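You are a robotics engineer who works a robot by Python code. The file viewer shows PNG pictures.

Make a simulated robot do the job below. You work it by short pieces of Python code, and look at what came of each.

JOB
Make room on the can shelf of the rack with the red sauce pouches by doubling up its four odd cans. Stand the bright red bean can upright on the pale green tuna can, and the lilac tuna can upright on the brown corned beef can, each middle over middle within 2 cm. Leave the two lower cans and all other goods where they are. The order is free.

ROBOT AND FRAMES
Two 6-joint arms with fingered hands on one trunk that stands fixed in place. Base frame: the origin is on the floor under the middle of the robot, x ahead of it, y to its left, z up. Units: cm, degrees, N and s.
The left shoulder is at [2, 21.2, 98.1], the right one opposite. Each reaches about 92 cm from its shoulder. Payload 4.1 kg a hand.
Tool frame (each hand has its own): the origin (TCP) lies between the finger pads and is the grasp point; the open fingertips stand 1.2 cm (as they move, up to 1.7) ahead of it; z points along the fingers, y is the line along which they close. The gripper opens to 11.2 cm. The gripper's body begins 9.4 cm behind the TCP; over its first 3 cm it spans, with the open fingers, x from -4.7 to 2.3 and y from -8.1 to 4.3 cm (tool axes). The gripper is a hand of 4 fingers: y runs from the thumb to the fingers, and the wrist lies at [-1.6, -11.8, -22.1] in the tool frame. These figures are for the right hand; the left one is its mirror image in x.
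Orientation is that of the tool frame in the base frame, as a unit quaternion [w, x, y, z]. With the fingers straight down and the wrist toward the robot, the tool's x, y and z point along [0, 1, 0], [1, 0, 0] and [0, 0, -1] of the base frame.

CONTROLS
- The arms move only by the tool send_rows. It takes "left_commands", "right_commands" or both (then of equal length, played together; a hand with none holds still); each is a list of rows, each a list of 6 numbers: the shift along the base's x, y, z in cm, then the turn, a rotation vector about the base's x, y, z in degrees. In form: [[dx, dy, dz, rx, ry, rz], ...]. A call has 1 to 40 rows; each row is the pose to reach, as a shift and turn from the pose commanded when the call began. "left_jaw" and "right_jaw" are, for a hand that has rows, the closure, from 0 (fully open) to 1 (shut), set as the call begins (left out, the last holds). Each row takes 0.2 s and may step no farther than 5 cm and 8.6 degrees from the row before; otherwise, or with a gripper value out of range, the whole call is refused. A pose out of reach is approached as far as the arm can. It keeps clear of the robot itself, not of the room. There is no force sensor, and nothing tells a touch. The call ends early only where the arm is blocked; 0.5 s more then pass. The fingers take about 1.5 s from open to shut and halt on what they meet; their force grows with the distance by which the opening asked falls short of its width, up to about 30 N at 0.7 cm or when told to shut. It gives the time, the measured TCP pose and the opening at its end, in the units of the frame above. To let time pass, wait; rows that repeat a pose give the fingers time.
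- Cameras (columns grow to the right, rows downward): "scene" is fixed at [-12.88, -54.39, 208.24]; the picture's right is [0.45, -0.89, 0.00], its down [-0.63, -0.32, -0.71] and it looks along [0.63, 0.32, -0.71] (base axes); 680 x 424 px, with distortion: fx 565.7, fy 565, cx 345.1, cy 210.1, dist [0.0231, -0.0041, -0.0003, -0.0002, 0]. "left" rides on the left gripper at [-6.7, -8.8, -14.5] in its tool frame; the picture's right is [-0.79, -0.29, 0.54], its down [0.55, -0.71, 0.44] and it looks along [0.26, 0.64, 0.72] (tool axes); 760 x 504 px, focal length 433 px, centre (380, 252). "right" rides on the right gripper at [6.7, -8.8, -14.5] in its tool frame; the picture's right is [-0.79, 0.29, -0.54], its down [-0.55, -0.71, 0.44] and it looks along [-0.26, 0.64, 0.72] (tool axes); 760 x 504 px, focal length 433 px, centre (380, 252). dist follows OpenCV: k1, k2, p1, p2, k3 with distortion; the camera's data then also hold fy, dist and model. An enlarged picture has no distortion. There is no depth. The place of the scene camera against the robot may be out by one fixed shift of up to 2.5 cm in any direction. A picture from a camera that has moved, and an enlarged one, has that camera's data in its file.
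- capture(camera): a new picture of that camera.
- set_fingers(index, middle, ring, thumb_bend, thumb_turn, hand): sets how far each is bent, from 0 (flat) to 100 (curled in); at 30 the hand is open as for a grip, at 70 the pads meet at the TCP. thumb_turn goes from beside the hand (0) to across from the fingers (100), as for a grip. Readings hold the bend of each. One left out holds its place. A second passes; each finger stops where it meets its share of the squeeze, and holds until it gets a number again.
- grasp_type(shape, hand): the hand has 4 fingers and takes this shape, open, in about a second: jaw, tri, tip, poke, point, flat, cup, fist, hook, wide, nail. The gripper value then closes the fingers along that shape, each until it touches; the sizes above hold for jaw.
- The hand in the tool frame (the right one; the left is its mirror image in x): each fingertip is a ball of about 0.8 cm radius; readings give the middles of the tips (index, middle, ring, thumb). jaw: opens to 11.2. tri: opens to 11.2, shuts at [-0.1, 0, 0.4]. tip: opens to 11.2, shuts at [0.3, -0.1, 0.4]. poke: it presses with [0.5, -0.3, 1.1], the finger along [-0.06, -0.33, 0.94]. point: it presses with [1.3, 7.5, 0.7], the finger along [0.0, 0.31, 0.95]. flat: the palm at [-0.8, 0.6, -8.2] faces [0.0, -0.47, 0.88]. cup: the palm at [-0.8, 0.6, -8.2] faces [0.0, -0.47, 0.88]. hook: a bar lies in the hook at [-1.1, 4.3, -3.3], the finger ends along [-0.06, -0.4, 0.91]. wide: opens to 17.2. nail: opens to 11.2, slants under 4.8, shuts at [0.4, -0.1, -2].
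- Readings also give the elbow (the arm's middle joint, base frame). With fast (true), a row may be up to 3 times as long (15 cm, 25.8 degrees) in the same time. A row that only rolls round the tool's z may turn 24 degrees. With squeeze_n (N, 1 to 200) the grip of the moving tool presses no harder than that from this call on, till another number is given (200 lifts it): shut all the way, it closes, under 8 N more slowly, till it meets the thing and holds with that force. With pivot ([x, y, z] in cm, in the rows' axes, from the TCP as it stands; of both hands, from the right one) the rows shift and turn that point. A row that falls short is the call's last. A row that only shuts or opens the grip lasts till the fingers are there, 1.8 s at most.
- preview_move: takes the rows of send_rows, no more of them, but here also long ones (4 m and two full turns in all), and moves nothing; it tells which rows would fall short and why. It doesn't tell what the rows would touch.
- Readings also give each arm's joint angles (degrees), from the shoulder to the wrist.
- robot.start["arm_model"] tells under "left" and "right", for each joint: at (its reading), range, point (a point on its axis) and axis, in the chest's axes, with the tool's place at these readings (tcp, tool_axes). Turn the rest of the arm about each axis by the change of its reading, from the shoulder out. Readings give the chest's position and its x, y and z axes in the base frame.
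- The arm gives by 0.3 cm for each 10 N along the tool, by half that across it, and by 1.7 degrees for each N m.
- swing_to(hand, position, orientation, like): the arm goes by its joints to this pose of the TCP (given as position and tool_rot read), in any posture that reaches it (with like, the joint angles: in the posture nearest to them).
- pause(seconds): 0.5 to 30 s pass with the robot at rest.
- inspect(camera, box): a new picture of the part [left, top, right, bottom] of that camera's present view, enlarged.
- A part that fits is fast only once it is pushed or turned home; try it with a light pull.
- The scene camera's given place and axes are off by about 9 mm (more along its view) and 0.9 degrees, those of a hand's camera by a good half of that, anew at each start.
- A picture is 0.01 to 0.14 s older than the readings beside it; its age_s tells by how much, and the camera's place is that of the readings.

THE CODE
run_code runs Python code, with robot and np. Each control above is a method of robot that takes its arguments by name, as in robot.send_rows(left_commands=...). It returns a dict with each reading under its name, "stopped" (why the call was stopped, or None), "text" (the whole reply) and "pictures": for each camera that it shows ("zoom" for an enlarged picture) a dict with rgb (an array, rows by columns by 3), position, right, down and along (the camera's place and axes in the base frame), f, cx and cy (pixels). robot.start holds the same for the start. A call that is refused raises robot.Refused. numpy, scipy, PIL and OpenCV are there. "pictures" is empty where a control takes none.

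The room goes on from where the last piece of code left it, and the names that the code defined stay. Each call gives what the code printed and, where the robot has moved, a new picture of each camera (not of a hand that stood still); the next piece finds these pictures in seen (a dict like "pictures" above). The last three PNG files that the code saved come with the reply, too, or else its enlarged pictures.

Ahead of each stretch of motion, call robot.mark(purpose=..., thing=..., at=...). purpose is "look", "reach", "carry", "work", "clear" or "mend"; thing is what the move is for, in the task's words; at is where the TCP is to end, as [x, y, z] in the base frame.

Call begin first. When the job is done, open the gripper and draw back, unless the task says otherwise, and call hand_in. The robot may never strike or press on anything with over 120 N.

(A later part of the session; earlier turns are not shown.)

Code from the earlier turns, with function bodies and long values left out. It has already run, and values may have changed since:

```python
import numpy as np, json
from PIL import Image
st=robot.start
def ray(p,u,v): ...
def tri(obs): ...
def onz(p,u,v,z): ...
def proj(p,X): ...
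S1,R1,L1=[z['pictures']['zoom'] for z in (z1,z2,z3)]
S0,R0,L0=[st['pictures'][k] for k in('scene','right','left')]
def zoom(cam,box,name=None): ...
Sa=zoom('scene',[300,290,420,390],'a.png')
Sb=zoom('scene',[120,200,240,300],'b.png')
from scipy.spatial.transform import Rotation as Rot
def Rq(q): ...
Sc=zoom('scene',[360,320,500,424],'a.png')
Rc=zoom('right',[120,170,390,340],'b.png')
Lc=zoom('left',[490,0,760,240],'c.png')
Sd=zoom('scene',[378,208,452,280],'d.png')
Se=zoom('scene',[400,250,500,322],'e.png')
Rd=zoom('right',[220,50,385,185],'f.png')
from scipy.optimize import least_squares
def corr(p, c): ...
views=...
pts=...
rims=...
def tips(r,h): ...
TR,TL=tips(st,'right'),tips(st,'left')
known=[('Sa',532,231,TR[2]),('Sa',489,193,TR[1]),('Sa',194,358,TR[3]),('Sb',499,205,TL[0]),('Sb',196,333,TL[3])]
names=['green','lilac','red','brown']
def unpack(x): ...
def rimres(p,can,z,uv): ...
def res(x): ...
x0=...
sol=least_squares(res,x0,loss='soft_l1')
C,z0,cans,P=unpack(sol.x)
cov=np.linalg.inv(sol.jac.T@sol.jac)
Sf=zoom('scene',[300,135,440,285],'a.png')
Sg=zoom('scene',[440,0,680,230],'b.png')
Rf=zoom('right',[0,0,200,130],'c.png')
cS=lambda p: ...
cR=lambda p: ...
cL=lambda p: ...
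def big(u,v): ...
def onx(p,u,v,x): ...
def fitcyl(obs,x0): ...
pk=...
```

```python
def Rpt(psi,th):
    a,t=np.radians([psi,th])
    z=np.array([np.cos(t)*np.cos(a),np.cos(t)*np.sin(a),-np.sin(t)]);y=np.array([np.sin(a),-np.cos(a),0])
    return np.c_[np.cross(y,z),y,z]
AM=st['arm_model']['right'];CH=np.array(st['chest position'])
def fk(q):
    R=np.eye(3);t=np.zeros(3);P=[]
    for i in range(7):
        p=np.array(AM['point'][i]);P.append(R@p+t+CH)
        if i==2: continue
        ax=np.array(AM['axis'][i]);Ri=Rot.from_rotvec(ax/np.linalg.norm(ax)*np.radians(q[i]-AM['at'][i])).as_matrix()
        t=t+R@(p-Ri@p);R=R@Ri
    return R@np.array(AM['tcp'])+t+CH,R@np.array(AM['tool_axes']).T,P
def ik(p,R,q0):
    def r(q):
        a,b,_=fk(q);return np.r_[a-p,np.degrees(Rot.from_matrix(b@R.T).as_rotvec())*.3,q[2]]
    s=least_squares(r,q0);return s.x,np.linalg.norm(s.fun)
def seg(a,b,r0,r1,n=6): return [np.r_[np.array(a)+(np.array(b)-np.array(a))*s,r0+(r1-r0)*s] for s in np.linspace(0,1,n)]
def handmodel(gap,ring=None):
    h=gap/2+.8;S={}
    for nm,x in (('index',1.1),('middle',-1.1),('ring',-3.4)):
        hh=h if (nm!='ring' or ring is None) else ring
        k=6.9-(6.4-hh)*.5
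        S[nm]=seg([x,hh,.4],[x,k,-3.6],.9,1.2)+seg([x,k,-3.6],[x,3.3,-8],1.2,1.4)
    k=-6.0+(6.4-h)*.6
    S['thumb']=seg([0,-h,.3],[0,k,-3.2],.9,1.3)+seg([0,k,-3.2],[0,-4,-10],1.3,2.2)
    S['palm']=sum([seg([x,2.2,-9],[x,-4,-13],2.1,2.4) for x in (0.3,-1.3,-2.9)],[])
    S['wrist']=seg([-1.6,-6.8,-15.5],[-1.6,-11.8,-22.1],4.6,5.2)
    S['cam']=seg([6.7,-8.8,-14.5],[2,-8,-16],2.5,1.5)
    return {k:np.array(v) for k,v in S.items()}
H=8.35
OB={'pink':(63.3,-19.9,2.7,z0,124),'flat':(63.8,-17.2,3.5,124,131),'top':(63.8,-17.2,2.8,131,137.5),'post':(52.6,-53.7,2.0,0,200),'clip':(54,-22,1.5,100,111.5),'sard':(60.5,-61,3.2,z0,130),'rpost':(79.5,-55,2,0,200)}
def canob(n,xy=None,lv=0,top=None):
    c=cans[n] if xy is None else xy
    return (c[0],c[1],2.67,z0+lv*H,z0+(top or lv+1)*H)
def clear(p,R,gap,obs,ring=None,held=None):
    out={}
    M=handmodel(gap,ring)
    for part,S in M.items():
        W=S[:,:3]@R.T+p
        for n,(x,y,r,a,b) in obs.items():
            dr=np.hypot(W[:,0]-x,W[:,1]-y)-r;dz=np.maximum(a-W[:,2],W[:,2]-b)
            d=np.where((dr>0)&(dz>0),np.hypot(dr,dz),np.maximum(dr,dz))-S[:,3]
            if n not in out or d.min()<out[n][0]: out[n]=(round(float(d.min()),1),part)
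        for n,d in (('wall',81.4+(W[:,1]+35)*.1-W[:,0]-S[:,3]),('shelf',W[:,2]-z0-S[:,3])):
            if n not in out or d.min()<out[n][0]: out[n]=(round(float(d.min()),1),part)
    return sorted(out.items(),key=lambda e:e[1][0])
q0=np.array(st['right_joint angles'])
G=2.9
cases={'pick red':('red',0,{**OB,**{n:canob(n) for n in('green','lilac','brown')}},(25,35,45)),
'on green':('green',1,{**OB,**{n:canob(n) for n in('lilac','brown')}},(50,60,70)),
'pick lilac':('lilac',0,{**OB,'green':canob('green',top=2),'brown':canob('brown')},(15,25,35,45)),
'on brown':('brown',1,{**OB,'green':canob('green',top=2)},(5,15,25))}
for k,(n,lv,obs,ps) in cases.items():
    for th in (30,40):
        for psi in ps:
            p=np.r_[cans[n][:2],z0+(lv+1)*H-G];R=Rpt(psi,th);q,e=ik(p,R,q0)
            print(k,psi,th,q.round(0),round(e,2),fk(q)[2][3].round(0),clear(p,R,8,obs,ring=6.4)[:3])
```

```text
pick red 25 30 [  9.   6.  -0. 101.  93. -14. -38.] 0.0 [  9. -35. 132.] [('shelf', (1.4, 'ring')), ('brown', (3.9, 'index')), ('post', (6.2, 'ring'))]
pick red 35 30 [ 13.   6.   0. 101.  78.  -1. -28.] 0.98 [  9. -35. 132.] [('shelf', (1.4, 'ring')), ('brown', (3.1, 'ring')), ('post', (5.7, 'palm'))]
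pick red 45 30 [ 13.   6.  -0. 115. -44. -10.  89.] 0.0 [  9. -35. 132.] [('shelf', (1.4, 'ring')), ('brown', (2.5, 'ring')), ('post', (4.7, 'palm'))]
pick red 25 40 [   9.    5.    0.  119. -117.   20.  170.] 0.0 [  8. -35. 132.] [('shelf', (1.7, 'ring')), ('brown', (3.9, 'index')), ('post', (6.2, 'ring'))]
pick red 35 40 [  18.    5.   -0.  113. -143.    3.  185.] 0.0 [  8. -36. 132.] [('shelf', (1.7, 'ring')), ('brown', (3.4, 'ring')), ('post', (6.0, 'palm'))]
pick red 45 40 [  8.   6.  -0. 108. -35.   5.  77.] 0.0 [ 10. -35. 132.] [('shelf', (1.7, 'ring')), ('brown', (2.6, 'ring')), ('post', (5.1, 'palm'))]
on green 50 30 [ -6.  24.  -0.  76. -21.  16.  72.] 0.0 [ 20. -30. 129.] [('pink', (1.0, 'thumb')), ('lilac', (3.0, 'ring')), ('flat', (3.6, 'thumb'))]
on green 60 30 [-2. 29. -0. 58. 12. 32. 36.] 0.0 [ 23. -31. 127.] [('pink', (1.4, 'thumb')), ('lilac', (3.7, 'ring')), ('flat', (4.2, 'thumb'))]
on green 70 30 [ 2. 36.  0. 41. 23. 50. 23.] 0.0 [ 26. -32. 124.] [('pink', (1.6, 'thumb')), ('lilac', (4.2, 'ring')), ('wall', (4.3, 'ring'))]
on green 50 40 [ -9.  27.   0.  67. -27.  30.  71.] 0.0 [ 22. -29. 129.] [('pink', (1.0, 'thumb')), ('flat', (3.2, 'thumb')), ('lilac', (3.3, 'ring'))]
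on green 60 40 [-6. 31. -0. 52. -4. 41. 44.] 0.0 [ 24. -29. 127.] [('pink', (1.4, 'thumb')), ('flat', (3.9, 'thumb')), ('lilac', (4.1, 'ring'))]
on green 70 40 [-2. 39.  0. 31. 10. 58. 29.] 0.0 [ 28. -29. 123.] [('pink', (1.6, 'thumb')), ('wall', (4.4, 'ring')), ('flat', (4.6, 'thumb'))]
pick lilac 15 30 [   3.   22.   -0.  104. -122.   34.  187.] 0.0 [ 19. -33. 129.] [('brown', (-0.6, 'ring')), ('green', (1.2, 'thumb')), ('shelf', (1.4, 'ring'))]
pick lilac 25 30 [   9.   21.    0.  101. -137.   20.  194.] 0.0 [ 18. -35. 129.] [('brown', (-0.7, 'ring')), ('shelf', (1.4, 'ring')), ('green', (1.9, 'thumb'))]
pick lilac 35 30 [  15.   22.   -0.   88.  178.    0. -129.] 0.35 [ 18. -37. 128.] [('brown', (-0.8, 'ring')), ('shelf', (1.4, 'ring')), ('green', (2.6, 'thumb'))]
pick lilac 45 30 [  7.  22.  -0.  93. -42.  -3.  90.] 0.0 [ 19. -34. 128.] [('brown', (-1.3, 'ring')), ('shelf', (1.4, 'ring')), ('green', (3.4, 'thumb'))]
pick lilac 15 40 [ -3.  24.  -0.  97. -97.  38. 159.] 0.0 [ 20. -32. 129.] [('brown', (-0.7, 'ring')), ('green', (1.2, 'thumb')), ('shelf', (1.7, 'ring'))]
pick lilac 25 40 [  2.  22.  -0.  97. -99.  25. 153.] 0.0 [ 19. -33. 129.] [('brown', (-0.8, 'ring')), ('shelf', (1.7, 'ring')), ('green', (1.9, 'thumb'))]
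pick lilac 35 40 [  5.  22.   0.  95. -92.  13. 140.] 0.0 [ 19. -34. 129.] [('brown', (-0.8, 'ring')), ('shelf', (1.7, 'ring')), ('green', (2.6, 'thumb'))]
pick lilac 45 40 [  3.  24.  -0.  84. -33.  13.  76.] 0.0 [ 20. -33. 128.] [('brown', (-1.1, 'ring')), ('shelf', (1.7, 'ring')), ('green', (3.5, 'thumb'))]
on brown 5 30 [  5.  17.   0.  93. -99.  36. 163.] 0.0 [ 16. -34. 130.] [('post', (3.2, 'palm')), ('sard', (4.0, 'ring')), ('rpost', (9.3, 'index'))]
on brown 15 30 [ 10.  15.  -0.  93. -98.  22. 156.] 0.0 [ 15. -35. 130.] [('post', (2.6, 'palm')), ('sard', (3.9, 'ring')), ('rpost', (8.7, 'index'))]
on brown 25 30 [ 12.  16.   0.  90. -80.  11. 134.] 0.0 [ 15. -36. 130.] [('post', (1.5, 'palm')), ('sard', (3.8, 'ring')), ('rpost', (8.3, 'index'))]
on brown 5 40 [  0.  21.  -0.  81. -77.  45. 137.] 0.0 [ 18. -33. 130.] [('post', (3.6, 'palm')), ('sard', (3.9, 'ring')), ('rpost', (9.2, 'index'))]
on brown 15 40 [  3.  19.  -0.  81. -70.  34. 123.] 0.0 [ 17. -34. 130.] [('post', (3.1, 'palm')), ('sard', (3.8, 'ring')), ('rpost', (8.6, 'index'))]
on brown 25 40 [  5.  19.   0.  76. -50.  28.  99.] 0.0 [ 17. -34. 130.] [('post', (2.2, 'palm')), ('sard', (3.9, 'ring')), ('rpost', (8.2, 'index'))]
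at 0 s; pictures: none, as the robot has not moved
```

```python
def handmodel(gap,ring=None):
    h=gap/2+.8;S={}
    for nm,x,kb in (('index',1.1,5.9),('middle',-1.1,6.9),('ring',-3.3,6.7)):
        k=kb-(6.4-h)*.5
        S[nm]=seg([x,h,.4],[x,k,-3.6],.9,1.2)+seg([x,k,-3.6],[x,3.3,-8],1.2,1.4)
    k=-6.0+(6.4-h)*.6
    S['thumb']=seg([0,-h,.3],[0,k,-3.2],.9,1.3)+seg([0,k,-3.2],[0,-4,-10],1.3,2.2)
    S['palm']=sum([seg([x,2.2,-9],[x,-4,-13],2.1,2.4) for x in (0.3,-1.3,-2.7)],[])
    S['wrist']=seg([-1.6,-6.8,-15.5],[-1.6,-11.8,-22.1],4.6,5.2)
    S['cam']=seg([6.7,-8.8,-14.5],[2,-8,-16],2.5,1.5)
    return {k:np.array(v) for k,v in S.items()}
G=2.3
cases['pick red']=cases['pick red'][:3]+((30,45,55),)
cases['pick lilac']=cases['pick lilac'][:3]+((20,30,40,55,65),)
cases['on green']=cases['on green'][:3]+((50,60,66),)
for k,(n,lv,obs,ps) in cases.items():
    for th in (45,50,55):
        for psi in ps:
            p=np.r_[cans[n][:2],z0+(lv+1)*H-G];R=Rpt(psi,th);q,e=ik(p,R,[-5,20,0,80,-40,40,80])
            print(k,psi,th,q.round(0),round(e,2),clear(p,R,7.6,obs)[:3])
```

```text
pick red 30 45 [  6.   5.  -0. 115. -94.  20. 142.] 0.0 [('shelf', (2.5, 'ring')), ('brown', (4.0, 'index')), ('lilac', (6.5, 'index'))]
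pick red 45 45 [  5.   7.  -0. 105. -39.  13.  78.] 0.0 [('shelf', (2.5, 'ring')), ('brown', (3.2, 'middle')), ('lilac', (5.3, 'index'))]
pick red 55 45 [ 8. 10. -0. 89.  4. 25. 29.] 0.0 [('brown', (2.3, 'middle')), ('shelf', (2.5, 'ring')), ('lilac', (4.6, 'index'))]
pick red 30 50 [  1.   6.  -0. 111. -79.  27. 126.] 0.0 [('shelf', (2.7, 'ring')), ('brown', (4.0, 'index')), ('lilac', (6.5, 'index'))]
pick red 45 50 [  3.   7.  -0. 102. -42.  19.  79.] 0.0 [('shelf', (2.7, 'ring')), ('brown', (3.1, 'middle')), ('lilac', (5.3, 'index'))]
pick red 55 50 [ 6. 10. -0. 90. -8. 27. 38.] 0.0 [('brown', (2.3, 'middle')), ('shelf', (2.7, 'ring')), ('lilac', (4.6, 'index'))]
pick red 30 55 [ -2.   8.  -0. 106. -70.  33. 116.] 0.0 [('shelf', (2.9, 'ring')), ('brown', (4.0, 'index')), ('lilac', (6.5, 'index'))]
pick red 45 55 [  1.   9.   0. 100. -44.  26.  78.] 0.0 [('shelf', (2.9, 'ring')), ('brown', (3.0, 'middle')), ('lilac', (5.3, 'index'))]
pick red 55 55 [  4.  11.   0.  90. -17.  30.  45.] 0.0 [('brown', (2.3, 'middle')), ('shelf', (2.9, 'ring')), ('lilac', (4.6, 'index'))]
on green 50 45 [-10.  29.   0.  60. -28.  39.  69.] 0.0 [('pink', (1.1, 'thumb')), ('top', (2.3, 'cam')), ('flat', (2.8, 'thumb'))]
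on green 60 45 [-7. 34.  0. 45. -9. 49. 46.] 0.0 [('pink', (1.5, 'thumb')), ('flat', (3.6, 'thumb')), ('top', (4.0, 'cam'))]
on green 66 45 [-5. 39.  0. 32. -1. 58. 35.] 0.0 [('pink', (1.7, 'thumb')), ('flat', (4.0, 'thumb')), ('lilac', (4.6, 'ring'))]
on green 50 50 [-12.  32.  -0.  52. -29.  47.  66.] 0.0 [('pink', (1.0, 'thumb')), ('top', (1.0, 'cam')), ('flat', (2.6, 'thumb'))]
on green 60 50 [ -9.  37.  -0.  37. -14.  56.  46.] 0.0 [('pink', (1.5, 'thumb')), ('top', (2.7, 'cam')), ('flat', (3.4, 'thumb'))]
on green 66 50 [-7. 46. -0. 14. -6. 70. 35.] 0.03 [('pink', (1.7, 'thumb')), ('top', (3.7, 'cam')), ('flat', (3.9, 'thumb'))]
on green 50 55 [-13.  36.   0.  43. -31.  56.  63.] 0.0 [('top', (-0.2, 'cam')), ('pink', (1.0, 'thumb')), ('flat', (2.5, 'thumb'))]
on green 60 55 [-10.  44.   0.  22. -17.  67.  43.] 0.0 [('top', (1.4, 'cam')), ('pink', (1.5, 'thumb')), ('flat', (3.2, 'thumb'))]
on green 66 55 [ -9.  46.   0.  15. -11.  70.  35.] 0.52 [('pink', (1.7, 'thumb')), ('top', (2.4, 'cam')), ('flat', (3.7, 'thumb'))]
pick lilac 20 45 [ -4.  24.  -0.  91. -84.  36. 140.] 0.0 [('brown', (0.2, 'ring')), ('green', (1.7, 'thumb')), ('shelf', (2.5, 'ring'))]
pick lilac 30 45 [ -0.  23.  -0.  91. -77.  26. 127.] 0.0 [('brown', (-0.0, 'ring')), ('green', (2.3, 'thumb')), ('shelf', (2.5, 'ring'))]
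pick lilac 40 45 [  1.  23.  -0.  86. -53.  20.  97.] 0.0 [('brown', (-0.4, 'ring')), ('shelf', (2.5, 'ring')), ('green', (3.1, 'thumb'))]
pick lilac 55 45 [ 4. 28. -0. 65. -3. 32. 39.] 0.0 [('brown', (-0.5, 'ring')), ('shelf', (2.5, 'ring')), ('green', (4.3, 'thumb'))]
pick lilac 65 45 [ 7. 34. -0. 49. 12. 46. 20.] 0.0 [('brown', (-0.1, 'ring')), ('post', (1.9, 'wrist')), ('shelf', (2.5, 'ring'))]
pick lilac 20 50 [ -6.  26.  -0.  85. -74.  42. 128.] 0.0 [('brown', (0.2, 'ring')), ('green', (1.7, 'thumb')), ('shelf', (2.7, 'ring'))]
pick lilac 30 50 [ -3.  25.   0.  85. -67.  33. 114.] 0.0 [('brown', (0.0, 'ring')), ('green', (2.4, 'thumb')), ('shelf', (2.7, 'ring'))]
pick lilac 40 50 [ -1.  25.   0.  80. -49.  28.  89.] 0.0 [('brown', (-0.2, 'ring')), ('shelf', (2.7, 'ring')), ('green', (3.1, 'thumb'))]
pick lilac 55 50 [  2.  29.   0.  63. -11.  36.  43.] 0.0 [('brown', (0.1, 'ring')), ('shelf', (2.7, 'ring')), ('green', (4.3, 'thumb'))]
pick lilac 65 50 [ 5. 34. -0. 48.  4. 48. 23.] 0.0 [('brown', (0.7, 'ring')), ('shelf', (2.7, 'ring')), ('post', (3.0, 'wrist'))]
pick lilac 20 55 [ -7.  29.   0.  78. -67.  48. 118.] 0.0 [('brown', (0.2, 'ring')), ('green', (1.7, 'thumb')), ('shelf', (2.9, 'ring'))]
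pick lilac 30 55 [ -5.  27.   0.  78. -60.  40. 104.] 0.0 [('brown', (0.1, 'ring')), ('green', (2.4, 'thumb')), ('shelf', (2.9, 'ring'))]
pick lilac 40 55 [ -3.  27.   0.  74. -46.  35.  84.] 0.0 [('brown', (0.1, 'ring')), ('shelf', (2.9, 'ring')), ('green', (3.1, 'thumb'))]
pick lilac 55 55 [  0.  31.   0.  60. -17.  40.  46.] 0.0 [('brown', (0.7, 'ring')), ('shelf', (2.9, 'ring')), ('green', (4.3, 'thumb'))]
pick lilac 65 55 [ 3. 35. -0. 46. -2. 51. 26.] 0.0 [('brown', (1.4, 'ring')), ('shelf', (2.9, 'ring')), ('post', (4.4, 'wrist'))]
on brown 5 45 [ -2.  24.   0.  72. -69.  52. 124.] 0.0 [('post', (4.0, 'palm')), ('sard', (5.0, 'ring')), ('rpost', (9.3, 'index'))]
on brown 15 45 [  1.  22.  -0.  72. -61.  43. 111.] 0.0 [('post', (3.6, 'palm')), ('sard', (4.7, 'ring')), ('rpost', (8.7, 'index'))]
on brown 25 45 [  3.  22.  -0.  68. -45.  38.  90.] 0.0 [('post', (2.6, 'wrist')), ('sard', (4.4, 'ring')), ('rpost', (8.3, 'index'))]
on brown 5 50 [ -3.  28.   0.  62. -63.  59. 114.] 0.0 [('post', (4.4, 'palm')), ('sard', (5.0, 'ring')), ('rpost', (9.2, 'index'))]
on brown 15 50 [ -1.  25.  -0.  63. -56.  51. 102.] 0.0 [('post', (4.0, 'palm')), ('sard', (4.7, 'ring')), ('rpost', (8.7, 'index'))]
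on brown 25 50 [  2.  25.  -0.  60. -43.  47.  84.] 0.0 [('post', (3.0, 'wrist')), ('sard', (4.5, 'ring')), ('rpost', (8.3, 'index'))]
on brown 5 55 [ -4.  33.   0.  50. -59.  67. 104.] 0.0 [('post', (4.8, 'palm')), ('sard', (5.0, 'ring')), ('rpost', (9.2, 'index'))]
on brown 15 55 [ -2.  30.  -0.  53. -52.  59.  93.] 0.0 [('post', (4.5, 'palm')), ('sard', (4.8, 'ring')), ('rpost', (8.7, 'index'))]
on brown 25 55 [  0.  29.   0.  50. -42.  55.  78.] 0.0 [('post', (3.6, 'wrist')), ('sard', (4.7, 'ring')), ('rpost', (8.3, 'index'))]
at 0 s; pictures: none, as the robot has not moved
```

```python
from scipy.interpolate import CubicSpline, PchipInterpolator
from scipy.spatial.transform import Slerp
cmd={'p':np.array(st['right_position'],float),'R':Rq(st['right_tool_rot'])}
def plan(wps,vmax=3.5,wmax=6.,nmin=3,start=None):
    # wps: list of (position, R); smooth curve through them, eased at both ends
    s0=start or (cmd['p'],cmd['R'])
    Ps=np.array([s0[0]]+[w[0] for w in wps],float);Rs=[s0[1]]+[w[1] for w in wps]
    rv=np.array([Rot.from_matrix(R@s0[1].T).as_rotvec(degrees=True) for R in Rs])
    d=np.maximum(np.linalg.norm(np.diff(Ps,axis=0),axis=1)/vmax,np.linalg.norm(np.diff(rv,axis=0),axis=1)/wmax)
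    s=np.r_[0,np.cumsum(np.maximum(d,1e-3))]
    f=PchipInterpolator(s,np.c_[Ps-Ps[0],rv])
    n=max(nmin,int(np.ceil(s[-1]*1.35)))
    u=np.linspace(0,1,401);v=np.minimum(1,np.minimum(u/.2,(1-u)/.3)+.05);cu=np.r_[0,np.cumsum(v[1:])];cu/=cu[-1]
    return f(np.interp(np.arange(1,n+1)/n,u,cu)*s[-1])
def poses(rows,start=None):
    s0=start or (cmd['p'],cmd['R'])
    return [(s0[0]+r[:3],Rot.from_rotvec(r[3:],degrees=True).as_matrix()@s0[1]) for r in rows]
def check(rows,gap,obs,q=None,start=None):
    q=np.array(last['right_joint angles']) if q is None else q
    for p,R in poses(rows,start):
        q,e=ik(p,R,q);print(p.round(1),q.round(0),round(e,2),clear(p,R,gap,obs)[:2])
    return q
def go(rows,**kw):
    global last
    r=robot.send_rows(right_commands=np.round(rows,3).tolist(),**kw)
    cmd['p'],cmd['R']=poses(rows)[-1];last=r
    print('t',r['t'],'stopped',r['stopped'],'pos',r['right_position'],'cmd',cmd['p'].round(2),'rot err',Rot.from_matrix(Rq(r['right_tool_rot'])@cmd['R'].T).as_rotvec(degrees=True).round(2),'gap',r['right_finger_gap'],'q',r['right_joint angles'])
    return r
last=st
Rr=Rpt(48,45)
pre=np.array([54.5,-38,120.5])
rows=plan([(pre,Rr)])
obsall={**OB,**{n:canob(n) for n in names}}
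check(rows,9,obsall)
print(robot.preview_move(right_commands=rows.round(3).tolist())['text'])
```

```text
[ 31.4 -35.  128.5] [-37. -14.   0.  87. -48.  94.  51.] 0.0 [('post', (18.4, 'ring')), ('shelf', (21.2, 'ring'))]
[ 33.5 -35.2 127.8] [-32. -13.  -0.  88. -46.  88.  51.] 0.0 [('post', (16.7, 'ring')), ('shelf', (20.3, 'ring'))]
[ 36.3 -35.6 126.8] [-25. -12.   0.  88. -42.  79.  52.] 0.0 [('post', (14.3, 'ring')), ('red', (18.0, 'index'))]
[ 39.1 -36.  125.9] [-19. -11.  -0.  89. -38.  71.  52.] 0.0 [('post', (12.1, 'ring')), ('red', (15.5, 'index'))]
[ 41.9 -36.3 124.9] [-14.  -9.   0.  89. -35.  63.  53.] 0.0 [('post', (9.9, 'ring')), ('red', (13.0, 'index'))]
[ 44.7 -36.7 123.9] [ -9.  -7.  -0.  90. -31.  56.  53.] 0.0 [('post', (8.0, 'ring')), ('red', (10.8, 'index'))]
[ 47.5 -37.1 122.9] [ -5.  -5.   0.  90. -27.  49.  54.] 0.0 [('post', (6.5, 'ring')), ('red', (8.7, 'middle'))]
[ 50.3 -37.4 122. ] [ -2.  -3.   0.  90. -22.  42.  54.] 0.0 [('post', (5.5, 'ring')), ('red', (6.7, 'ring'))]
[ 52.5 -37.7 121.2] [  1.  -0.  -0.  89. -19.  37.  54.] 0.0 [('post', (4.8, 'ring')), ('red', (5.2, 'ring'))]
[ 53.9 -37.9 120.7] [  2.   1.   0.  89. -16.  34.  53.] 0.0 [('post', (4.4, 'ring')), ('red', (4.5, 'ring'))]
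[ 54.5 -38.  120.5] [  2.   2.   0.  89. -15.  33.  53.] 0.0 [('post', (4.2, 'ring')), ('red', (4.3, 'ring'))]
every row is in reach
right fingertips at the last pose, as now bent (base frame): [[59.9, -41.4, 121.1], [58.9, -42.6, 119.5], [57.7, -44.1, 118.1], [49.9, -33.6, 120.4]]
at 0 s; pictures: scene
```

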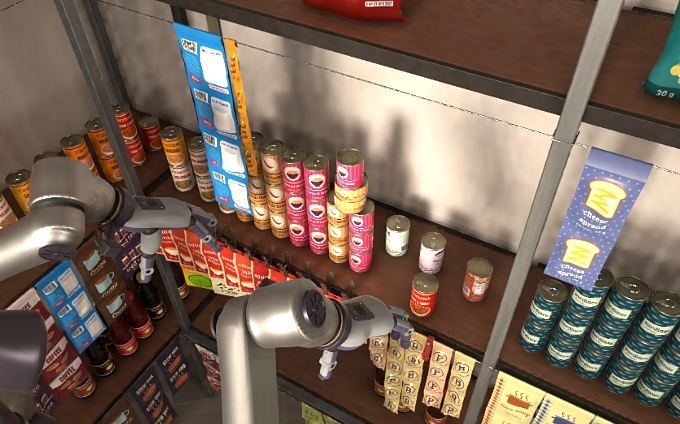

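```python
robot.mark(purpose='reach',thing='bright red bean can',at=[58.3,-36.8,111.9])
r1=go(rows,right_jaw=0.25,squeeze_n=15)
print(r1['text'])
```

```text
t 2.8 stopped None pos [54.43, -38.05, 120.45] cmd [ 54.5 -38.  120.5] rot err [-0.13  0.06 -0.27] gap 8.59 q [2.3, 1.3, 0.0, 89.7, -16.1, 32.7, 54.1]
t: 2.8
left_position: [32.1, -0.01, 130.88]
left_tool_rot: [0.0, 0.856, 0.516, -0.002]
left_finger_gap: 11.16
left_shape: jaw
left_bend: [30.0, 30.0, 30.0, 30.0, 97.0]
left_fingertips: [[-1.12, 6.27, 0.52], [1.1, 6.37, 0.33], [3.38, 6.36, -0.02], [-0.04, -6.37, 0.19]]
left_joint angles: [-65.8, 11.7, 0.0, 69.1, -29.3, 85.8, 30.8]
left_elbow: [6.8, 24.06, 135.33]
right_position: [54.43, -38.05, 120.45]
right_tool_rot: [-0.154, 0.845, 0.374, 0.349]
right_finger_gap: 8.59
right_shape: jaw
right_bend: [40.0, 40.0, 40.0, 39.0, 99.0]
right_fingertips: [[1.04, 4.89, 0.52], [-1.14, 5.04, 0.38], [-3.24, 5.17, 0.0], [-0.02, -4.96, 0.36]]
right_joint angles: [2.3, 1.3, 0.0, 89.7, -16.1, 32.7, 54.1]
right_elbow: [6.52, -34.19, 132.99]
right joints allow a turn about the tool's z of: [70.0, -10.0]
chest position: [-0.14, 0.02, 98.08]
chest axes: [[1.0, 0.0, 0.0], [0.0, 1.0, 0.0], [0.0, 0.0, 1.0]]
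at 3 s; pictures: scene, right
```

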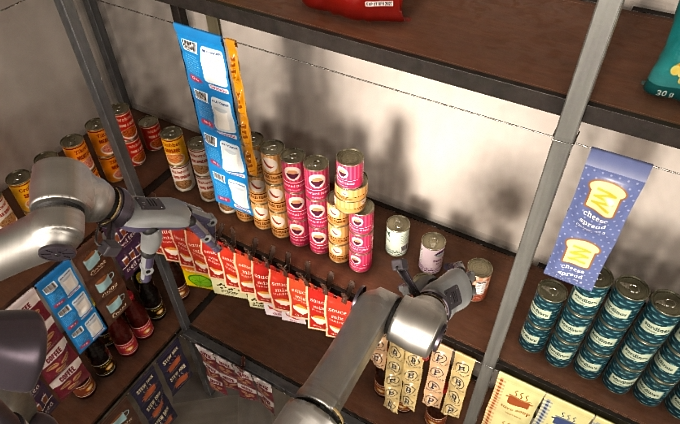

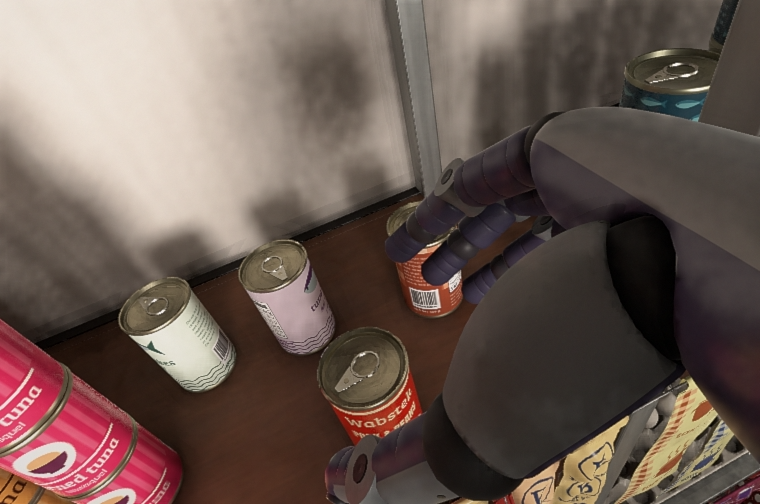

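```python
from PIL import ImageDraw
def overlay(p,name,extra=[]):
    im=Image.fromarray(p['rgb']).copy();d=ImageDraw.Draw(im);a=np.linspace(0,2*np.pi,40)
    for c,zs in [(cans[n],(z0,z0+cans[n][3])) for n in names]+extra:
        for z in zs:
            for u,v in proj(p,np.c_[c[0]+c[2]*np.cos(a),c[1]+c[2]*np.sin(a),np.full(40,z)]): d.ellipse([u-1,v-1,u+1,v+1],fill=(0,255,0))
    im.save(name)
R2=seen['right']
R2a=zoom('right',[105,230,345,400]);R2b=zoom('right',[280,190,500,430])
overlay(cR(R2a),'a.png');overlay(cR(R2b),'b.png')
S2=zoom('scene',[380,230,500,330],'c.png')
print(proj(cS(S2),tips(r1,'right')))
```

```text
[[371.68 156.91]
 [388.3  201.87]
 [406.41 245.84]
 [184.33 244.85]]
at 3 s; pictures: a.png, b.png, c.png
```

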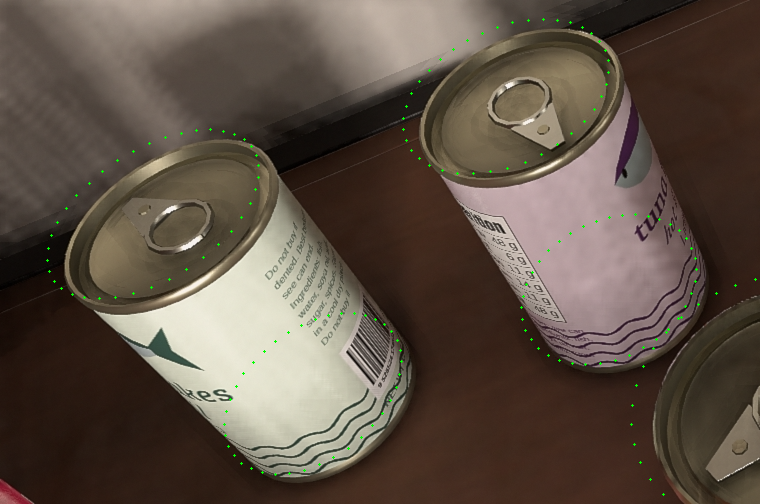

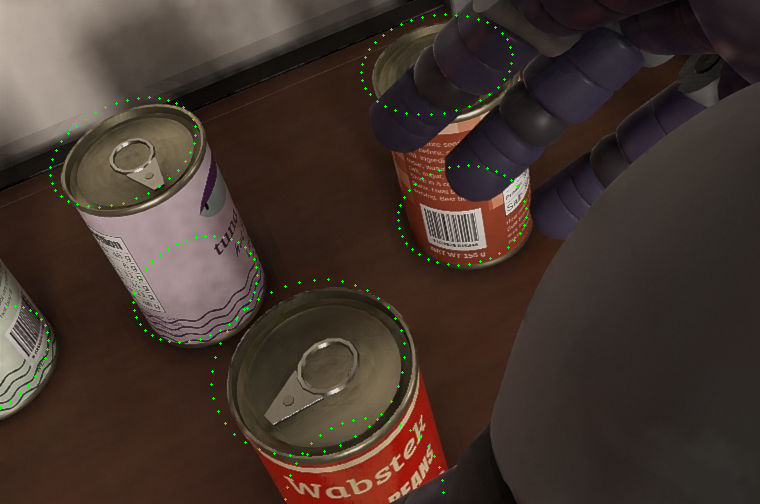

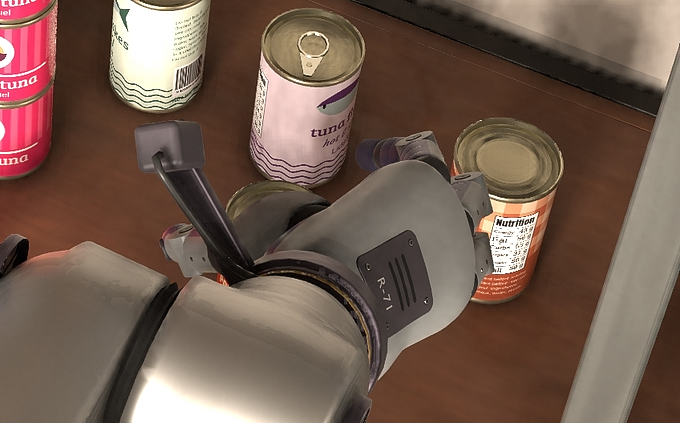

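```python
views.update({'R2a':('r2',R2a),'R2b':('r2',R2b),'S2':('s',S2)})
rims+=[('green',1,'R2a',[(65,265),(225,140),(279,185),(120,314),(130,178),(220,272)]),('green',0,'R2a',[(292,482),(414,380),(370,450)]),
('lilac',1,'R2a',[(420,130),(560,29),(625,80),(480,186),(470,60),(580,153)]),('lilac',0,'R2a',[(605,373),(708,285)]),
('red',1,'R2b',[(227,385),(335,287),(417,360),(305,463)]),('brown',0,'R2b',[(472,268),(533,222)]),('brown',1,'R2b',[(372,78),(410,30)])]
T1=tips(r1,'right')
known+=[('S2',372,155,T1[0]),('R2b',400,122,T1[0]),('R2b',474,170,T1[1]),('R2b',560,210,T1[2])]
print(proj(R2b,T1),proj(cR(R2b),T1))
extra_keys=['r','r2']
def unpack(x):
    C={'s':x[0:6],'R':x[6:12],'l':x[12:18]};z0=x[18]
    cans={n:x[19+4*i:23+4*i] for i,n in enumerate(names)}
    k=35+3*len(pts);E=x[k:].reshape(-1,6)
    for key,e in zip(extra_keys,E): C[key]=C['R']+e
    return C,z0,cans,x[35:k].reshape(-1,3),E
def res(x):
    C,z0,cans,P,E=unpack(x);V={k:corr(p,C[c]) for k,(c,p) in views.items()};r=[]
    for X,ob in zip(P,pts):
        for k,u,v in ob: r+=list((proj(V[k],X)[0]-[u,v])/2)
    for n,top,k,uv in rims: r+=[e/1.5 for e in rimres(V[k],cans[n],z0+top*cans[n][3],uv)]
    for k,u,v,X in known: r+=list((proj(V[k],X)[0]-[u,v])/(4 if k[0]=='S' else 6))
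    r+=list(C['s']/[.55,.55,.55,1.3,1.3,1.6])+list(C['R']/[.33,.33,.33,.3,.3,.4])+list(C['l']/[.35,.35,.35,.3,.3,.4])
    r+=list((E/[.1,.1,.1,.06,.06,.06]).ravel())
    return np.array(r)
sol=least_squares(res,np.r_[sol.x,np.zeros(12)],loss='soft_l1')
C,z0,cans,P,E=unpack(sol.x)
cR=lambda p:corr(p,C['R'])
print(C,z0,cans,E,sep='\n');print(sol.fun.round(1)[-110:])
print(np.sqrt(np.diag(np.linalg.inv(sol.jac.T@sol.jac)))[:35])
overlay(corr(R2a,C['r2']),'a.png');overlay(corr(R2b,C['r2']),'b.png')
```

```text
[[372.44 126.95]
 [449.45 170.56]
 [526.63 207.19]
 [262.8  581.95]] [[378.55 120.66]
 [456.02 163.95]
 [533.69 200.16]
 [273.86 573.81]]
{'s': array([-0.4 ,  0.16,  0.71, -0.14, -0.18,  2.28]), 'R': array([ 0.25, -0.07,  0.62, -0.57,  0.15,  0.32]), 'l': array([-0.97, -0.32,  0.19, -0.39, -0.04,  0.21]), 'r': array([ 0.26, -0.07,  0.6 , -0.56,  0.17,  0.32]), 'r2': array([ 0.26, -0.07,  0.67, -0.6 ,  0.13,  0.32])}
105.30380328507094
{'green': array([ 71.72, -25.49,   2.67,   8.32]), 'lilac': array([ 70.22, -34.38,   2.68,   8.34]), 'red': array([ 58.69, -36.74,   2.68,   8.38]), 'brown': array([ 67.36, -45.61,   2.69,   8.4 ])}
[[ 0.01 -0.   -0.02  0.01  0.02  0.  ]
 [ 0.01 -0.    0.05 -0.02 -0.02  0.  ]]
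[-0.5 -0.1  0.2  0.1 -0.5 -0.5  0.1 -0.2  0.7  0.7  0.3 -0.3  0.7  0.3  0.3  0.2  0.2  0.6  0.1  0.  -0.1 -0.5 -0.4  0.7 -2.3 -0.9  0.9 -0.7  0.4
 -0.3 -0.1  0.7 -1.   0.2 -0.4 -0.5 -0.1  0.7  0.6  0.7  1.1 -1.2 -0.4 -0.1 -0.4 -0.2 -0.   0.7  0.3  0.4 -0.5  0.3  0.4 -0.4 -0.5  0.3 -0.4  0.
 -0.8 -0.2 -0.5  1.1 -0.1  0.1  0.6  0.2 -0.2 -0.7 -0.8  0.8  0.2 -1.  -0.1  0.3 -0.1  0.5  0.6 -0.3 -0.7 -0.9 -0.7  0.3  1.3 -0.1 -0.1  1.4  0.7
 -0.2  1.9 -1.9  0.5  0.8 -2.8 -0.9  0.5 -1.3 -0.1  0.5  0.1 -0.  -0.2  0.2  0.4  0.   0.1 -0.   0.5 -0.4 -0.3  0.1]
[0.2  0.21 0.18 0.39 0.36 0.28 0.18 0.17 0.2  0.12 0.11 0.19 0.25 0.25 0.21 0.26 0.25 0.23 0.25 0.25 0.1  0.03 0.06 0.24 0.09 0.02 0.06 0.19 0.09
 0.02 0.07 0.24 0.11 0.02 0.07]
at 3 s; pictures: a.png, b.png
```

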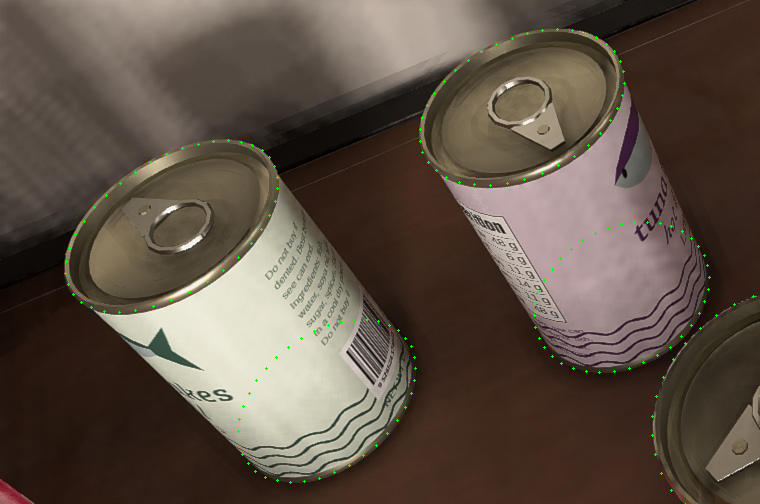

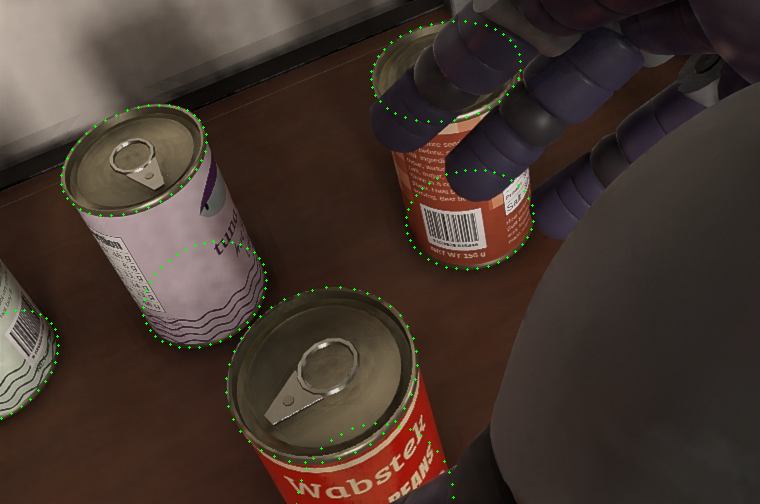

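```python
sh=np.array([.45,.1]);dz=z0-105.9
OB={'pink':(63.7,-19.8,2.7,z0,123.5),'flat':(64.2,-17.1,3.5,123,130.5),'top':(64.2,-17.1,2.8,130.5,137),'post':(52.9,-53.7,2.0,0,200),'clip':(54.4,-22,1.5,100,111),'sard':(61,-61,3.2,z0,130),'rpost':(80,-55,2,0,200)}
H=8.36;G=2.4
def hdir(psi): return np.array([np.cos(np.radians(psi)),np.sin(np.radians(psi)),0])
gr=np.r_[cans['red'][:2],z0+H-G]+.15*hdir(48)
rows=plan([(gr-2.6*hdir(48)+[0,0,5.4],Rr),(gr,Rr)],vmax=2.2)
obsall={**OB,**{n:canob(n) for n in names}}
check(rows,8.6,obsall);print(gr)
```

```text
[ 55.  -38.2 119.9] [  3.   3.  -0.  89. -14.  32.  52.] 0.0 [('post', (4.0, 'palm')), ('red', (4.4, 'ring'))]
[ 56.1 -38.5 118.3] [  4.   4.   0.  89. -13.  30.  51.] 0.0 [('post', (3.5, 'palm')), ('red', (3.6, 'ring'))]
[ 57.1 -38.6 116.6] [  5.   6.   0.  90. -13.  27.  50.] 0.0 [('red', (2.9, 'middle')), ('post', (3.4, 'palm'))]
[ 57.8 -38.3 114.9] [  6.   7.   0.  93. -14.  24.  51.] 0.0 [('red', (1.6, 'thumb')), ('brown', (3.4, 'middle'))]
[ 58.4 -37.7 113.2] [  6.   8.   0.  96. -16.  20.  54.] 0.0 [('red', (1.2, 'thumb')), ('brown', (2.9, 'middle'))]
[ 58.7 -36.9 111.8] [  6.   8.  -0.  99. -20.  16.  58.] 0.0 [('red', (1.4, 'thumb')), ('brown', (2.7, 'middle'))]
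[ 58.8 -36.6 111.3] [  5.   9.   0. 100. -23.  15.  61.] 0.0 [('red', (1.5, 'thumb')), ('shelf', (2.4, 'ring'))]
[ 58.79 -36.63 111.26]
at 3 s; pictures: none, as the robot has not moved
```

```python
robot.mark(purpose='reach',thing='bright red bean can',at=gr.round(1).tolist())
r2=go(rows)
r3=go(np.zeros((1,6)),right_jaw=1.0,squeeze_n=15)
print(r3['right_fingertips'],r3['right_bend'])
```

```text
t 4.7 stopped None pos [58.82, -37.36, 113.39] cmd [ 58.79 -36.63 111.26] rot err [-1.45 -4.47 -0.4 ] gap 8.73 q [6.0, 6.5, 0.0, 102.9, -28.8, 9.9, 65.5]
t 9.8 stopped None pos [59.08, -37.23, 113.42] cmd [ 58.79 -36.63 111.26] rot err [-1.47 -4.64 -0.18] gap 4.99 q [6.0, 7.0, 0.0, 102.5, -27.6, 9.5, 64.0]
[[1.04, 5.52, 0.29], [-1.04, 3.7, 0.35], [-3.21, 3.79, 0.01], [0.19, -0.44, -0.26]] [36.0, 49.0, 48.0, 65.0, 100.0]
at 10 s; pictures: scene, right
```

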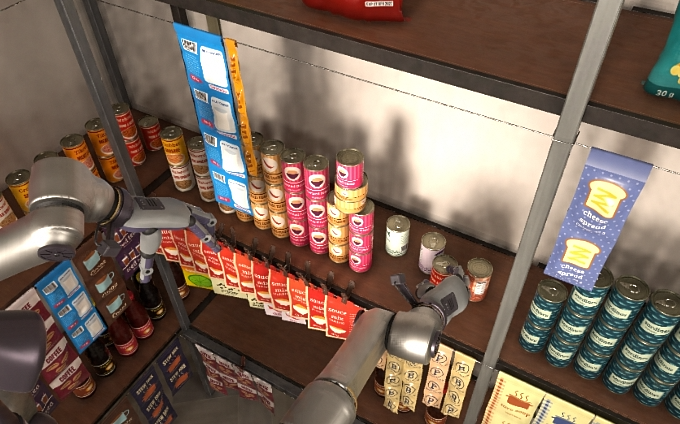

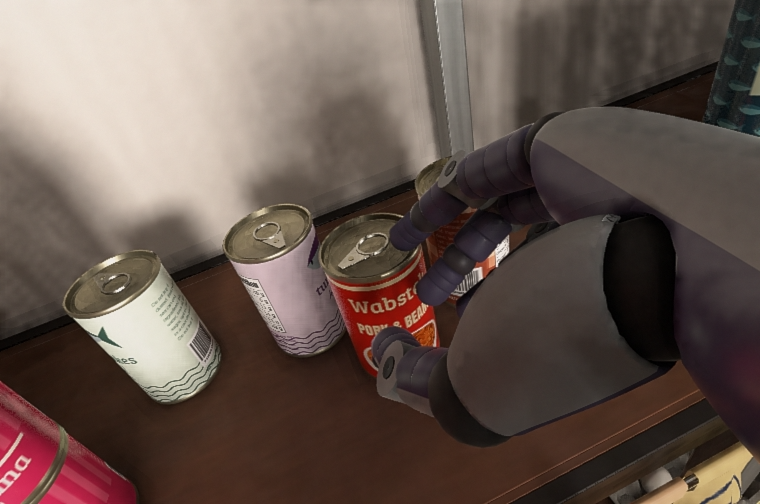

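```python
print(r2['text']);print(r3['text'])
print(r2['pictures'].keys())
R3=seen['right']
S3=zoom('scene',[370,220,510,380],'a.png')
L3=zoom('left',[380,0,680,200],'b.png')
R3a=zoom('right',[210,140,540,400],'c.png')
```

```text
t: 4.7
left_position: [31.99, 0.15, 131.0]
left_tool_rot: [0.001, 0.856, 0.516, -0.001]
left_finger_gap: 11.16
left_shape: jaw
left_bend: [30.0, 30.0, 30.0, 30.0, 97.0]
left_fingertips: [[-1.12, 6.27, 0.52], [1.1, 6.37, 0.33], [3.38, 6.36, -0.02], [-0.04, -6.37, 0.19]]
left_joint angles: [-65.8, 11.7, 0.0, 69.1, -29.3, 85.8, 30.8]
left_elbow: [6.8, 24.06, 135.33]
right_position: [58.82, -37.36, 113.39]
right_tool_rot: [-0.129, 0.833, 0.383, 0.378]
right_finger_gap: 8.73
right_shape: jaw
right_bend: [37.0, 39.0, 40.0, 39.0, 99.0]
right_fingertips: [[1.12, 5.37, 0.43], [-1.08, 5.25, 0.44], [-3.24, 5.17, 0.0], [-0.02, -4.96, 0.36]]
right_joint angles: [6.0, 6.5, 0.0, 102.9, -28.8, 9.9, 65.5]
right_elbow: [9.73, -34.7, 132.1]
right joints allow a turn about the tool's z of: [90.0, 0.0]
chest position: [-0.07, -0.08, 98.09]
chest axes: [[1.0, 0.0, 0.0008], [0.0001, 1.0, -0.0003], [-0.0008, 0.0003, 1.0]]
t: 9.8
left_position: [32.04, 0.14, 130.99]
left_tool_rot: [0.001, 0.856, 0.516, -0.001]
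left_finger_gap: 11.16
left_shape: jaw
left_bend: [30.0, 30.0, 30.0, 30.0, 97.0]
left_fingertips: [[-1.12, 6.27, 0.52], [1.1, 6.37, 0.33], [3.38, 6.36, -0.02], [-0.04, -6.37, 0.19]]
left_joint angles: [-65.8, 11.7, 0.0, 69.1, -29.3, 85.8, 30.8]
left_elbow: [6.8, 24.06, 135.33]
right_position: [59.08, -37.23, 113.42]
right_tool_rot: [-0.129, 0.832, 0.385, 0.379]
right_finger_gap: 4.99
right_shape: jaw
right_bend: [36.0, 49.0, 48.0, 65.0, 100.0]
right_fingertips: [[1.04, 5.52, 0.29], [-1.04, 3.7, 0.35], [-3.21, 3.79, 0.01], [0.19, -0.44, -0.26]]
right_joint angles: [6.0, 7.0, 0.0, 102.5, -27.6, 9.5, 64.0]
right_elbow: [10.16, -34.54, 132.2]
right joints allow a turn about the tool's z of: [90.0, 0.0]
chest position: [-0.04, -0.09, 98.09]
chest axes: [[1.0, 0.0, 0.0004], [0.0, 1.0, -0.0002], [-0.0004, 0.0002, 1.0]]
dict_keys([])
at 12 s; pictures: a.png, b.png, c.png
```

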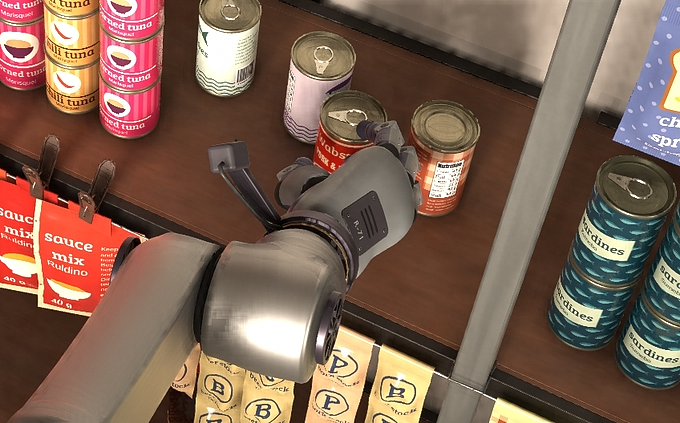

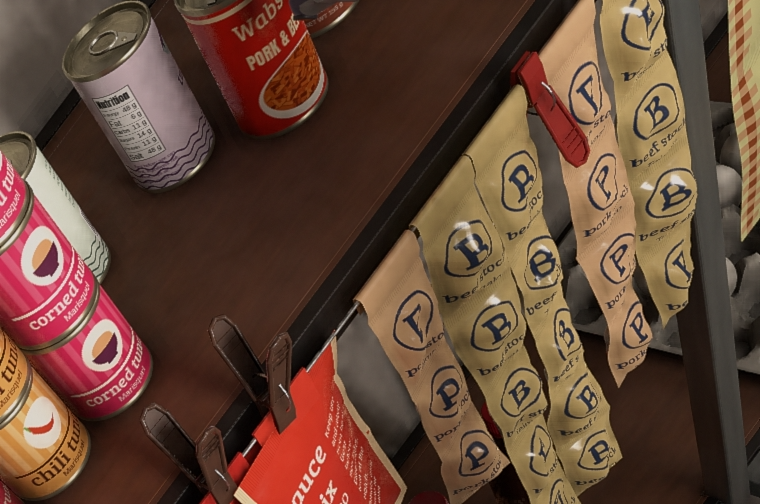

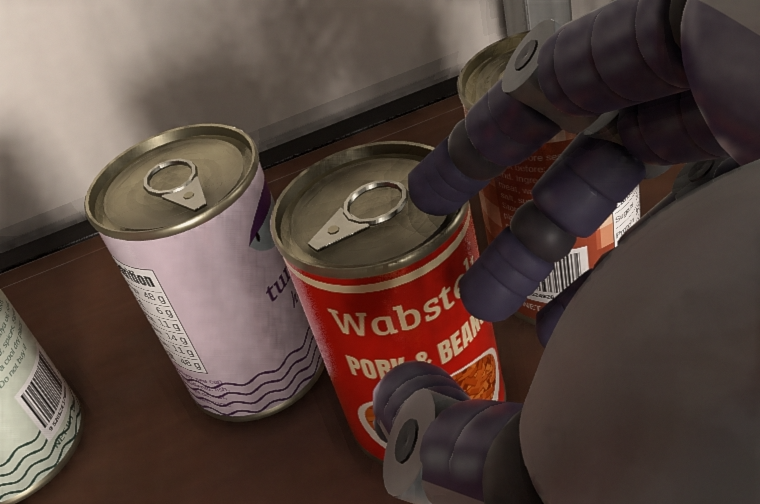

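```python
cL=lambda p:corr(p,C['l']); cS=lambda p:corr(p,C['s'])
def fitxy(obs,x0,zb=None,freez=False):
    def r(x):
        out=[]
        for p,k,uv in obs: out+=rimres(p,[x[0],x[1],2.68],(x[2] if freez else (z0 if zb is None else zb))+k*H,uv)
        return out
    s=least_squares(r,x0);return s.x.round(2),s.fun.round(1)
print(fitxy([(cR(R3a),1,[(271,225),(385,142),(345,279),(310,168),(430,250)])],[63,-39]))
print(fitxy([(cR(R3a),1,[(271,225),(385,142),(345,279),(310,168),(430,250)])],[63,-39,105],freez=True))
print(fitxy([(cS(S3),1,[(319,112),(348,91),(387,115)])],[63,-39]))
print(fitxy([(cL(L3),0,[(275,137),(328,85),(308,117)])],[63,-39]))
print(tips(r2,'right'),tips(r3,'right'))
xy=fitxy([(cR(R3a),1,[(271,225),(385,142),(345,279),(310,168),(430,250)])],[63,-39])[0]
ex=[(np.r_[xy,2.68],(z0,z0+H))]
overlay(cS(S3),'a.png',ex);overlay(cL(L3),'b.png',ex);overlay(cR(R3a),'c.png',ex)
```

```text
(array([ 65.11, -38.88]), array([-0.9,  2.4,  2.8,  1.1, -0.6]))
(array([ 64.86, -38.85, 105.5 ]), array([-1.2,  1. ,  2.4,  0.2, -1.8]))
(array([ 65.13, -38.73]), array([ 0.4, -0.1,  0.4]))
(array([ 61.05, -36.8 ]), array([  4.8,   7.7, -10.5]))
[[ 63.47 -40.15 114.31]
 [ 62.46 -41.26 112.7 ]
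 [ 61.26 -42.59 111.42]
 [ 55.35 -33.85 112.76]] [[ 63.74 -40.22 114.41]
 [ 61.56 -40.1  112.71]
 [ 60.54 -41.51 111.36]
 [ 58.7  -36.96 113.7 ]]
at 12 s; pictures: a.png, b.png, c.png
```

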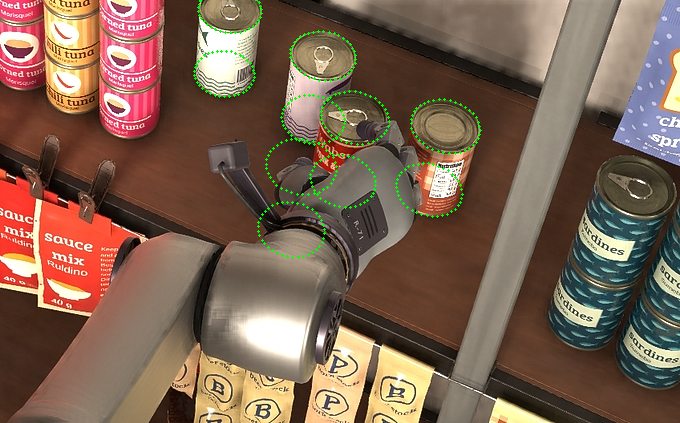

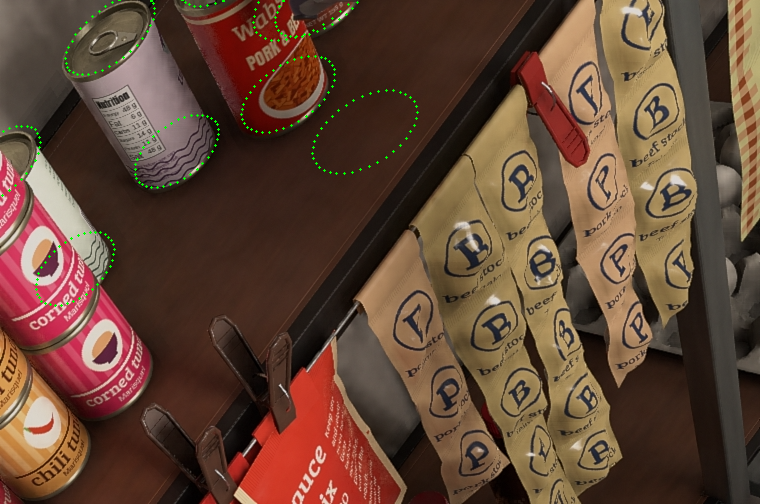

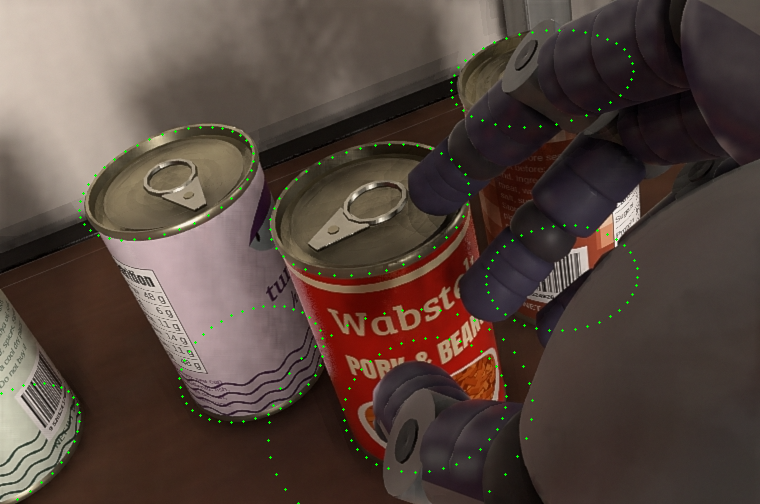

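```python
def totool(p,u,v,r,x):
    o,d=ray(p,u,v);R=Rq(r['right_tool_rot']);o=R.T@(o-np.array(r['right_position']));d=R.T@d
    return (o+d*(x-o[0])/d[0]).round(2)
print('ring PIP',totool(cS(Sa),551,178,st,-4.2),'ring MCP',totool(cS(Sa),490,140,st,-4.0),'index PIP s',totool(cS(Sa),533,118,st,0.2))
print('index PIP',totool(cR(R0),443,184,st,2.0),'index MCP',totool(cR(R0),545,140,st,1.3),'thumb IP',totool(cR(R0),354,477,st,1.0),totool(cS(Sa),223,321,st,-1),'thumb MCP',totool(cR(R0),455,430,st,0.5))
print('b40 index PIP',totool(cR(R2),449,176,r1,2.0),'thumb IP',totool(cR(R2),359,468,r1,1.0),'thumb MCP',totool(cR(R2),455,445,r1,0.5))
print('closed thumb IP',totool(cR(R3),388,367,r3,1.1),totool(cR(R3),470,400,r3,0.5))
cans['red0']=cans['red'].copy();cans['red']=np.array([65.1,-38.82,2.68,8.38])
for th in (30,35,40,45,50):
    for psi in (-20,-10,0):
        p=np.r_[cans['red'][:2],z0+H-2.4];q,e=ik(p,Rpt(psi,th),[-5,20,0,90,-90,50,140]);print(th,psi,q.round(0),round(e,2))
```

```text
ring PIP [-4.2   6.14 -4.86] ring MCP [-4.    3.15 -9.72] index PIP s [ 0.2   9.49 -0.29]
index PIP [ 2.    5.01 -3.97] index MCP [ 1.3   3.79 -8.48] thumb IP [ 1.  -5.7 -1.9] [-1.   -5.78 -2.95] thumb MCP [ 0.5  -4.66 -5.4 ]
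b40 index PIP [ 2.    5.28 -4.22] thumb IP [ 1.   -5.51 -2.06] thumb MCP [ 0.5  -5.07 -5.5 ]
closed thumb IP [ 1.1  -2.45 -2.51] [ 0.5  -4.02 -6.  ]
30 -20 [ -9.  29.  -0. 100. -97.  72. 190.] 0.0
30 -10 [  -5.   23.    0.  106. -105.   62.  190.] 0.0
30 0 [   0.   19.   -0.  110. -114.   50.  190.] 0.0
35 -20 [-10.  29.   0.  95. -91.  73. 181.] 0.0
35 -10 [ -6.  24.   0. 102. -97.  62. 180.] 0.0
35 0 [  -2.   20.   -0.  107. -105.   50.  179.] 0.0
40 -20 [-10.  30.  -0.  90. -85.  74. 173.] 0.0
40 -10 [ -7.  25.  -0.  98. -90.  63. 171.] 0.0
40 0 [ -4.  21.   0. 103. -96.  51. 168.] 0.0
45 -20 [-11.  32.  -0.  84. -79.  75. 164.] 0.0
45 -10 [ -9.  26.  -0.  92. -83.  65. 162.] 0.0
45 0 [ -5.  22.  -0.  97. -87.  54. 158.] 0.0
50 -20 [-11.  34.   0.  77. -74.  78. 156.] 0.0
50 -10 [ -9.  28.   0.  86. -77.  68. 152.] 0.0
50 0 [ -7.  24.  -0.  92. -80.  58. 148.] 0.0
at 12 s; pictures: none, as the robot has not moved
```

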